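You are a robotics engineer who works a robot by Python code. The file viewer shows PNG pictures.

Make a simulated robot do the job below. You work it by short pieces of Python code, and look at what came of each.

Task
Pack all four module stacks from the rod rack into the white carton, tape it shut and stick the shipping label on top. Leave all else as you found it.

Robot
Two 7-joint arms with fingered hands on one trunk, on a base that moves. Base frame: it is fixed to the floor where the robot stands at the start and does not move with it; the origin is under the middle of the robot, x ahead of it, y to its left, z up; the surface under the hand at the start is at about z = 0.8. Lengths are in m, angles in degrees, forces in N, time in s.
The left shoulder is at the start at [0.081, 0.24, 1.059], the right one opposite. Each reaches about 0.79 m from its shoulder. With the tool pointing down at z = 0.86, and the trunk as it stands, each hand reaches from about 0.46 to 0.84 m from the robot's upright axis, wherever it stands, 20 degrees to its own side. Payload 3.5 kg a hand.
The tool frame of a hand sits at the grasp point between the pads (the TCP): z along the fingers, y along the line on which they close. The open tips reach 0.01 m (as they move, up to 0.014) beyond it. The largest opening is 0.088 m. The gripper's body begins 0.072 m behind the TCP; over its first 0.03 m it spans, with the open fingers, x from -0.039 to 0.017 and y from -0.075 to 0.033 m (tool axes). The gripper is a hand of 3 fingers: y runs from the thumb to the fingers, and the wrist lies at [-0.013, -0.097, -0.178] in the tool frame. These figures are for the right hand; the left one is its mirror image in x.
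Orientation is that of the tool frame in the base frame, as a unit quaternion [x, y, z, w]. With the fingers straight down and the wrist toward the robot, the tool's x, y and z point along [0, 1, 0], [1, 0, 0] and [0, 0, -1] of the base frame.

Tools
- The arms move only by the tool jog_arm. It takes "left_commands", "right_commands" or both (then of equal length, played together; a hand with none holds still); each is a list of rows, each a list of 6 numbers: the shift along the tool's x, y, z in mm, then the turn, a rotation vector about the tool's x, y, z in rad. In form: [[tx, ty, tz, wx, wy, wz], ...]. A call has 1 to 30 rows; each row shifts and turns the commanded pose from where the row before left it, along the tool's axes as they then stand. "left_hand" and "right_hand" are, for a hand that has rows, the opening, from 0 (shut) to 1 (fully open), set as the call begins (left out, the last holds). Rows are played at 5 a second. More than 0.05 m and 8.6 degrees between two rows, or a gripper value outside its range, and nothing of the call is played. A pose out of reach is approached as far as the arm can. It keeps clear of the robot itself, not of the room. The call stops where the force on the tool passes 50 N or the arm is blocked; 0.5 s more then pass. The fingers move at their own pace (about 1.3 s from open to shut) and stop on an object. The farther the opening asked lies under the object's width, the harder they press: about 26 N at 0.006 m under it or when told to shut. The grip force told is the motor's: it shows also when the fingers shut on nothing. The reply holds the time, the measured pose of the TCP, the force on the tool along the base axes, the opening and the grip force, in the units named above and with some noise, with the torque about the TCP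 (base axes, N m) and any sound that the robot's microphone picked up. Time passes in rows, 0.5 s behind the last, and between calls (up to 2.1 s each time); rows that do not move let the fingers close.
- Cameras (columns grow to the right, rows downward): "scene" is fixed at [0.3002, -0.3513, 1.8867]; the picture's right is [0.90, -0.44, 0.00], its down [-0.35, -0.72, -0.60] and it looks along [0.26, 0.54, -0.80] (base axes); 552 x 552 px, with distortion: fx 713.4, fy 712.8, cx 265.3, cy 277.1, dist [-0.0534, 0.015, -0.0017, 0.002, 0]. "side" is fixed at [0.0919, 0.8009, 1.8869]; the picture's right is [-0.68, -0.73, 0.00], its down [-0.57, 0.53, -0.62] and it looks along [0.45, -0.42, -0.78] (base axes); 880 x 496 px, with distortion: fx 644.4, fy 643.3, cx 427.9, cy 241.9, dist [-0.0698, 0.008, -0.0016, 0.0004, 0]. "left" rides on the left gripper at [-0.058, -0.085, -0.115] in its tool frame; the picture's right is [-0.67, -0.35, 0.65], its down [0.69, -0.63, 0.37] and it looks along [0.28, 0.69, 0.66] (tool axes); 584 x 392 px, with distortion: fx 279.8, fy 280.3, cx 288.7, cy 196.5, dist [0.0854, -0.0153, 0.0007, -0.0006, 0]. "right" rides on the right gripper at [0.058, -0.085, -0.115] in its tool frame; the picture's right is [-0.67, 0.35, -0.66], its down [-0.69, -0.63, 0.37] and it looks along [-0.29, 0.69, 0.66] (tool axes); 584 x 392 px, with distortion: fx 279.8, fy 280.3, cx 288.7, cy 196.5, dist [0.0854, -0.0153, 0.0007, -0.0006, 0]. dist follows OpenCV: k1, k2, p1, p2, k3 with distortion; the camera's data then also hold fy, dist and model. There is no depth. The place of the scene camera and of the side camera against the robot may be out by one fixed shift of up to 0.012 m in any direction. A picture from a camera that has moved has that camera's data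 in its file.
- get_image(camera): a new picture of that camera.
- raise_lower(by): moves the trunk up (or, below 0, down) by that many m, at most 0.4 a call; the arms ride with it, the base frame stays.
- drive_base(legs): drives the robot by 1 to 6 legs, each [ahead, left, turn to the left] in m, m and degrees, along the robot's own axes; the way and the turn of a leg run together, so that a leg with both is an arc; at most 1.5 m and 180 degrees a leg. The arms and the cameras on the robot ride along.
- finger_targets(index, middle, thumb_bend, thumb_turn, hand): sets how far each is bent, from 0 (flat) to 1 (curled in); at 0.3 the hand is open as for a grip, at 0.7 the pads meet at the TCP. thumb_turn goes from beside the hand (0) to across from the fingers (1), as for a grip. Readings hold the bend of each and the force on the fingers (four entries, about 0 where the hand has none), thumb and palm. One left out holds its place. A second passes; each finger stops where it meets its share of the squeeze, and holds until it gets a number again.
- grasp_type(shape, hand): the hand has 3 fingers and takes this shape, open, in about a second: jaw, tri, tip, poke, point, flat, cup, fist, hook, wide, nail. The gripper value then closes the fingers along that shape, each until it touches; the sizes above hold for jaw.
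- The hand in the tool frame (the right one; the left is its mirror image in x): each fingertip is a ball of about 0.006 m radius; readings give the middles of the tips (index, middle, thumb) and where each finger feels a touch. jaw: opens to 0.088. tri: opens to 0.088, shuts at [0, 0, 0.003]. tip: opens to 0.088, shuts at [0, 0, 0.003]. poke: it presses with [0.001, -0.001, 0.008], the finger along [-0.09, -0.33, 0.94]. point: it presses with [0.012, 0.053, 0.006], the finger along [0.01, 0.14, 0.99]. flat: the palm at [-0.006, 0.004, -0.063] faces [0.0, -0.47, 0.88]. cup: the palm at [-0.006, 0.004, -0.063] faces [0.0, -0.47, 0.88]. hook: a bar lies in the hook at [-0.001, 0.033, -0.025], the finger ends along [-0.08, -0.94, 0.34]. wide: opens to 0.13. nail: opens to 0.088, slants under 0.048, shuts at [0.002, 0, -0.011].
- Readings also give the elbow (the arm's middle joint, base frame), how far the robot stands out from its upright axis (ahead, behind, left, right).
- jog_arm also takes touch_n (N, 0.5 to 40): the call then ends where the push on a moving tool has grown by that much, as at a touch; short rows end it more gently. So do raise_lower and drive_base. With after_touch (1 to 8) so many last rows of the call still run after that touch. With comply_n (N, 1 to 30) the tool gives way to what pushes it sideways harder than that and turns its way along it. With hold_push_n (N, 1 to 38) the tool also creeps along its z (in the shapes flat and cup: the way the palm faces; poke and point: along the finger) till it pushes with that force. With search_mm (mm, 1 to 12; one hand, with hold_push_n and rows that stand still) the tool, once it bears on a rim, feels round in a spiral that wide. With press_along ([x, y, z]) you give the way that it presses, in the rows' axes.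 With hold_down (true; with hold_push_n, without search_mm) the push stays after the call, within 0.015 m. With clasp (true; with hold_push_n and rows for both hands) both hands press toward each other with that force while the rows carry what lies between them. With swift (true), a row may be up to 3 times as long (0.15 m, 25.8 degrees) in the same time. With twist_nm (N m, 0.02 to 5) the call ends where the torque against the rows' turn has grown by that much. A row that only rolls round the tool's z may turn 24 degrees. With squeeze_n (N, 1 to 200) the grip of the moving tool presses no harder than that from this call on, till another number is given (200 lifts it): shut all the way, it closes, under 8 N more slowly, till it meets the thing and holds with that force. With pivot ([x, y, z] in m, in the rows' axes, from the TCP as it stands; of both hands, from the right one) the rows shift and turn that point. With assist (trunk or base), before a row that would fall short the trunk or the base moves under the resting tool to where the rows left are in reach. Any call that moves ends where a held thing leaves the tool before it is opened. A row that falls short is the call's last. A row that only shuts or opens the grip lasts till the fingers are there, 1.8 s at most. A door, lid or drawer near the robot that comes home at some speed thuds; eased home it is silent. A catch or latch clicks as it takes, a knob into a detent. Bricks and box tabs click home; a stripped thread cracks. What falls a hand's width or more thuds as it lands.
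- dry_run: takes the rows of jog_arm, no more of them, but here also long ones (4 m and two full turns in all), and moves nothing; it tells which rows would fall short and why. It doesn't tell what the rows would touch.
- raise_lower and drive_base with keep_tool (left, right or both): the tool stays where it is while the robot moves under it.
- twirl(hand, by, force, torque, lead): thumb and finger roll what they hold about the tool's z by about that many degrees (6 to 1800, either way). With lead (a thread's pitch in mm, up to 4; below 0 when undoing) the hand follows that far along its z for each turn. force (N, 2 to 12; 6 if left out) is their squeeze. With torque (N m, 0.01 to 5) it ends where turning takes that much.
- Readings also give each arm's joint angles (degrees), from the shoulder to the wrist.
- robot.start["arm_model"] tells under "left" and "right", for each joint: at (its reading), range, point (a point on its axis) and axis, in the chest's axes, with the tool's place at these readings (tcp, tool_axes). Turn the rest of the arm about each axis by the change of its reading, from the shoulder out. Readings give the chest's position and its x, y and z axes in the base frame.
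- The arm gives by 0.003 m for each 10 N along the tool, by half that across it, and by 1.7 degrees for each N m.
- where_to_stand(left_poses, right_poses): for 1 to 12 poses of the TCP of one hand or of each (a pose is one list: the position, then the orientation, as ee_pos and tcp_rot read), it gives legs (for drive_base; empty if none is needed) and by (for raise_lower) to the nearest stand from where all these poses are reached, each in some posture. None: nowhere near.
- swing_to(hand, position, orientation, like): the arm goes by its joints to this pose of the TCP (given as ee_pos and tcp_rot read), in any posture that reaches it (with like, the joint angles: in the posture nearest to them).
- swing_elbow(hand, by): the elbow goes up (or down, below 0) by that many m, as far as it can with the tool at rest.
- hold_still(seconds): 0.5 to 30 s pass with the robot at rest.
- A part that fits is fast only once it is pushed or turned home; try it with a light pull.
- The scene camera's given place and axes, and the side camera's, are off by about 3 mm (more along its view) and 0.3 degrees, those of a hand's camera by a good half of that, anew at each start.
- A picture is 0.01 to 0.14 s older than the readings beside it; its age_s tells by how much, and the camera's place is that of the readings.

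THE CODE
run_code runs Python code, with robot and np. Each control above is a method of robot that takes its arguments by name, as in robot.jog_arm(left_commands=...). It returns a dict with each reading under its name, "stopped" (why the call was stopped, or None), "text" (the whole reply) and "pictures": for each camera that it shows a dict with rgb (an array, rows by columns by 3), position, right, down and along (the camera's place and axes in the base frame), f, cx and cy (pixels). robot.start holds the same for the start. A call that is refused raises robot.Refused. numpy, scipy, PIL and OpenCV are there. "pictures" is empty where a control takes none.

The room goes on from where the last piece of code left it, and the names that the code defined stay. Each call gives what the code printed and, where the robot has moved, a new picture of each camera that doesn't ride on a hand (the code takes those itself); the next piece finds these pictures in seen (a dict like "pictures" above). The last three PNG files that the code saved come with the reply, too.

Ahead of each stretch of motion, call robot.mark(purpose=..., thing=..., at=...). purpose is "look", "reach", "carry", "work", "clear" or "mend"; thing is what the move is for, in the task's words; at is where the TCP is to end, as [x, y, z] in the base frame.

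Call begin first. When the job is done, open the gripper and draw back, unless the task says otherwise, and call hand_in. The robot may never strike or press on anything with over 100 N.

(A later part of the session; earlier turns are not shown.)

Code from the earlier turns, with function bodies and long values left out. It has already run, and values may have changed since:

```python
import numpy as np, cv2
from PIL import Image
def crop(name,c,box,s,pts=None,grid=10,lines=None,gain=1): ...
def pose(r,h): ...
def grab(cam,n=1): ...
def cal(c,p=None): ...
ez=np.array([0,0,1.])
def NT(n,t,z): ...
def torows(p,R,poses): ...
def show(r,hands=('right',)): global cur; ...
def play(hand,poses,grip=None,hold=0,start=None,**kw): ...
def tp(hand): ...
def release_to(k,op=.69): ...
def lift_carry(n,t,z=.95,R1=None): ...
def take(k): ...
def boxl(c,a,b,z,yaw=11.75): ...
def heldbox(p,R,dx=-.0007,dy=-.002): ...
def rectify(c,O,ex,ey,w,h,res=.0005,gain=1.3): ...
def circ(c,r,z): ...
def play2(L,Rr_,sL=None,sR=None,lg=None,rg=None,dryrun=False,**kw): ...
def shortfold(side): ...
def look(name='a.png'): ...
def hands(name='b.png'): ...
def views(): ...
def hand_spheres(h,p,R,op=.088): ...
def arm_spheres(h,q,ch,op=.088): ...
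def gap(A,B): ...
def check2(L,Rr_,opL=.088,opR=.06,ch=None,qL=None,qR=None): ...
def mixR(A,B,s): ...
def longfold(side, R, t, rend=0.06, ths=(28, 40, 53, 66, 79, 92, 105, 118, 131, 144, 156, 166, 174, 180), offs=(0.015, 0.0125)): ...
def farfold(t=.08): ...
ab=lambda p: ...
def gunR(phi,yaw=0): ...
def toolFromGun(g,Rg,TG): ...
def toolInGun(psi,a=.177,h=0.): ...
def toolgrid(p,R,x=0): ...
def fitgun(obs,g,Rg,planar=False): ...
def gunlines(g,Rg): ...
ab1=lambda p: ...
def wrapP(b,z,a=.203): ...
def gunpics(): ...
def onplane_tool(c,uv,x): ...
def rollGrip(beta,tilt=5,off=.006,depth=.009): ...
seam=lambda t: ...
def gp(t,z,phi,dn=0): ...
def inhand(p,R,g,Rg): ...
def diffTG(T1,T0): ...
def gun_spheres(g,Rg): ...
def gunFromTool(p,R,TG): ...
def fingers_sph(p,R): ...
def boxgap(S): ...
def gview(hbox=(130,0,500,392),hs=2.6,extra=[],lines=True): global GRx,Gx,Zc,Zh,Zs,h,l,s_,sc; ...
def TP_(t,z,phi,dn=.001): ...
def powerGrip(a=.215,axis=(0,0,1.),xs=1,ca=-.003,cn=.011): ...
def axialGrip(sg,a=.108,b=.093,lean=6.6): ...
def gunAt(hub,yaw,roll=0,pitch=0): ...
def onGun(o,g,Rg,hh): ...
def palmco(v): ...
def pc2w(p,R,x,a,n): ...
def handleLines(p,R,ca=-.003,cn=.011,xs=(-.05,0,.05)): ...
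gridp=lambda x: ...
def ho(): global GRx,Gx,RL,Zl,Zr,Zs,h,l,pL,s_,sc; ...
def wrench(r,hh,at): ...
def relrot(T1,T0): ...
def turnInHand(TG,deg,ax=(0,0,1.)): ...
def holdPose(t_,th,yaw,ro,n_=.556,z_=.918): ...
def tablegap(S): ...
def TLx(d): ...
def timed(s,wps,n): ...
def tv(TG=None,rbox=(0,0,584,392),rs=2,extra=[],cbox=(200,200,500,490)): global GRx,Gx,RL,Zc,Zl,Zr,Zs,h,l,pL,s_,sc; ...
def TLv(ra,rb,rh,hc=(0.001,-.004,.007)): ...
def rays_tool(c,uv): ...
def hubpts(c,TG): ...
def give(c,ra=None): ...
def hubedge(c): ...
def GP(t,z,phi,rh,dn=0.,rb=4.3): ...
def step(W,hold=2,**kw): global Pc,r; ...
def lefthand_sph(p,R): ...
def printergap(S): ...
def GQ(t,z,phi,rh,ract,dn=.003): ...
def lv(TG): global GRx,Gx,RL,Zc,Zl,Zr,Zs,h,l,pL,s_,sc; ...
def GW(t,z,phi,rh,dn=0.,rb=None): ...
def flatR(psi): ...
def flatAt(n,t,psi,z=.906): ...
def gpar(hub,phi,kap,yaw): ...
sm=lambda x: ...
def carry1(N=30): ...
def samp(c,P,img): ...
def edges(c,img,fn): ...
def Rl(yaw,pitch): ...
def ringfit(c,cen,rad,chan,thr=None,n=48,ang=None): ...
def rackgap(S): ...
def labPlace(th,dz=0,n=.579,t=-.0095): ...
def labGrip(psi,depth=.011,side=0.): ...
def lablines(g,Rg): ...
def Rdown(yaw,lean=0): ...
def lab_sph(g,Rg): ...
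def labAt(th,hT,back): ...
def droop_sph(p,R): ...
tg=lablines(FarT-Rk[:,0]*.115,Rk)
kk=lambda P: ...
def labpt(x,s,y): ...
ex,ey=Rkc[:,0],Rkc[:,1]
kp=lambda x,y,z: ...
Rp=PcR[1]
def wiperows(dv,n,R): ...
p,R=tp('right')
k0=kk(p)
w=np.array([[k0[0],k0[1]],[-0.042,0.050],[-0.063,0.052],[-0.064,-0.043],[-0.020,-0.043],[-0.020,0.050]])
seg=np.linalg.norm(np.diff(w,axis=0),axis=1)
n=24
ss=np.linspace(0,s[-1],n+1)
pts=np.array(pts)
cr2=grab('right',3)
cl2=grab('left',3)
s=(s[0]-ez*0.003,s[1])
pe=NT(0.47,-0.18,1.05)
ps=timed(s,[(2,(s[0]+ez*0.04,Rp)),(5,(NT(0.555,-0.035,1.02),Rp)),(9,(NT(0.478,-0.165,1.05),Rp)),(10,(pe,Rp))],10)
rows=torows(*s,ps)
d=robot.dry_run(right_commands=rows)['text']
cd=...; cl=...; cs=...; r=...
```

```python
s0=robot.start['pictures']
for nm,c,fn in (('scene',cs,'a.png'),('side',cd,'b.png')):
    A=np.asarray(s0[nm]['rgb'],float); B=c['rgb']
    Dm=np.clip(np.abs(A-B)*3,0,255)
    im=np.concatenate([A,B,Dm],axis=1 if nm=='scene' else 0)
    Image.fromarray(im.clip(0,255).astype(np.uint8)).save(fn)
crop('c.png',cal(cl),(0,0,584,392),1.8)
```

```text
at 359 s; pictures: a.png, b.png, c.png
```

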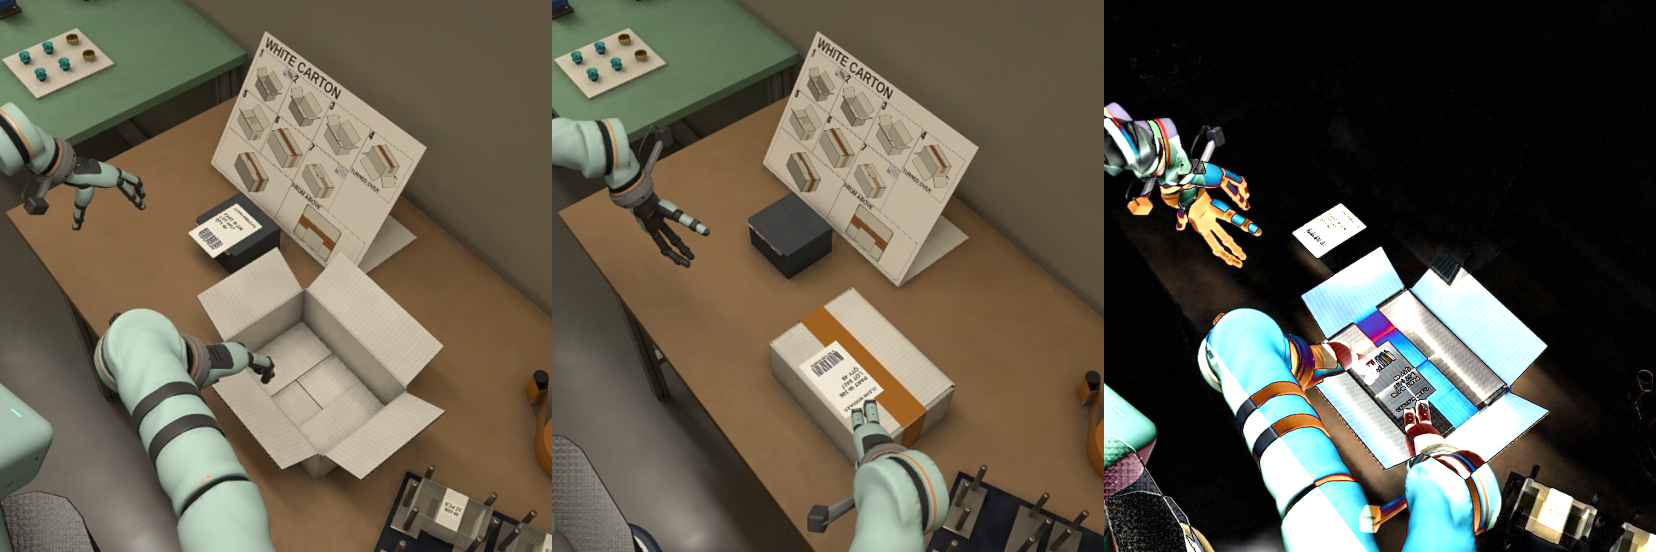

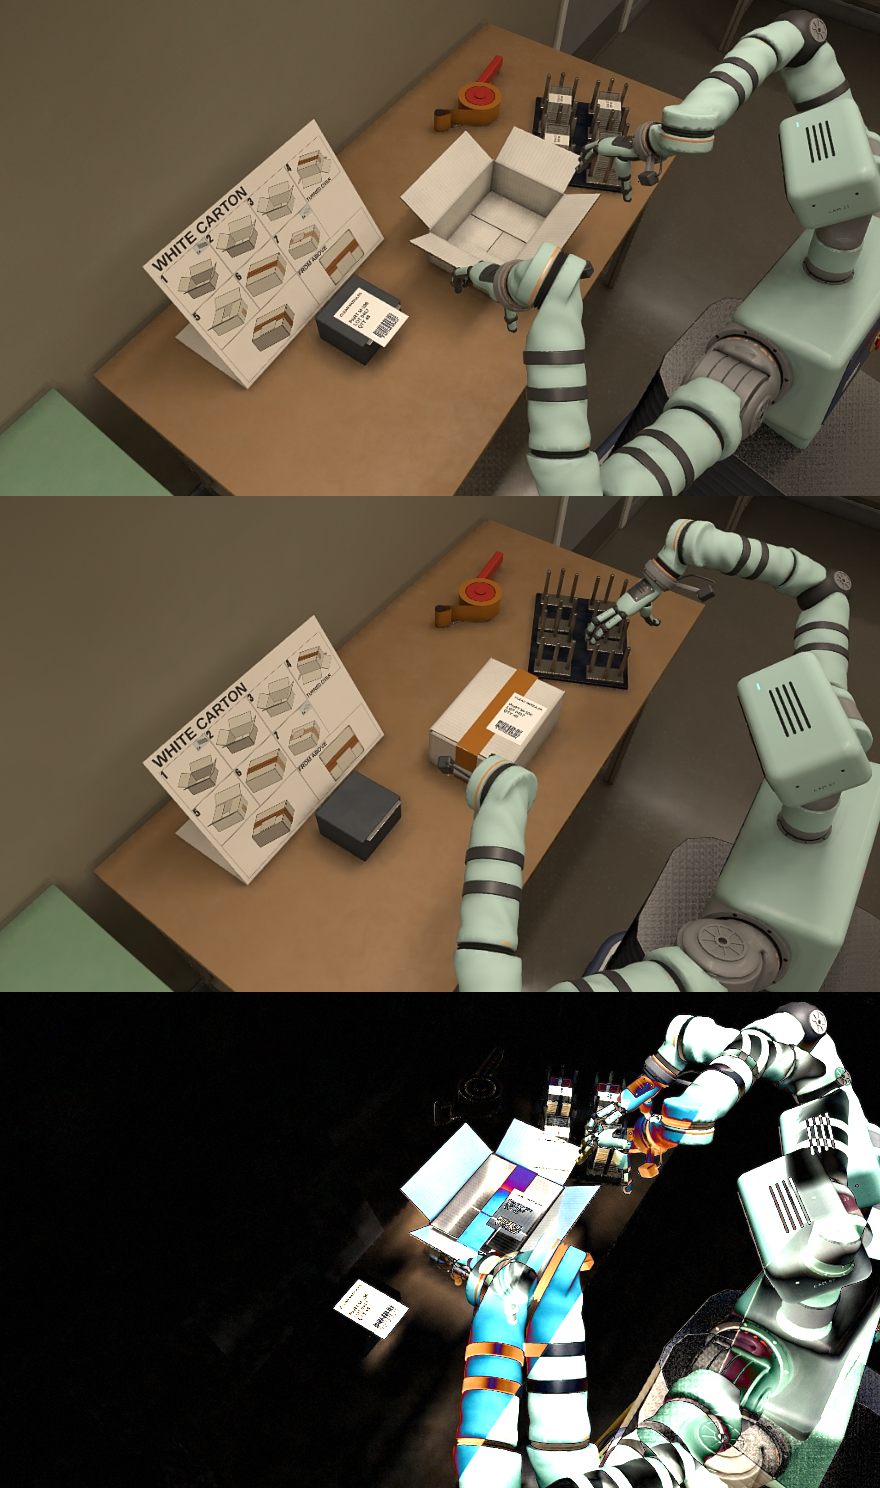

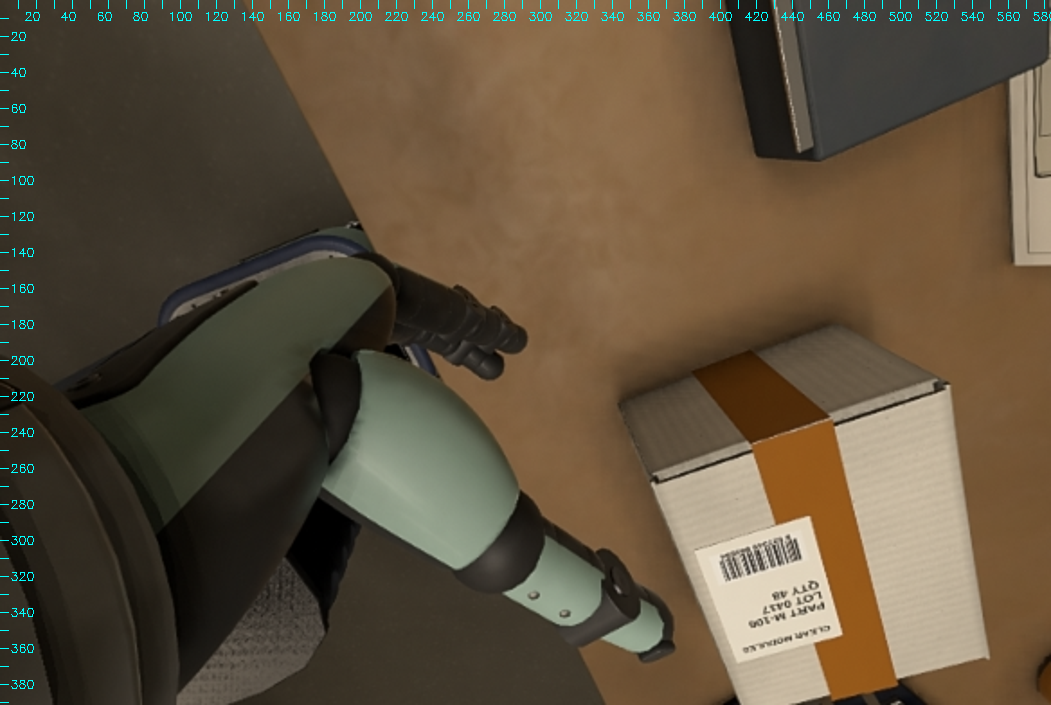

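Request:
hand_in()

```text
Handed in.
```

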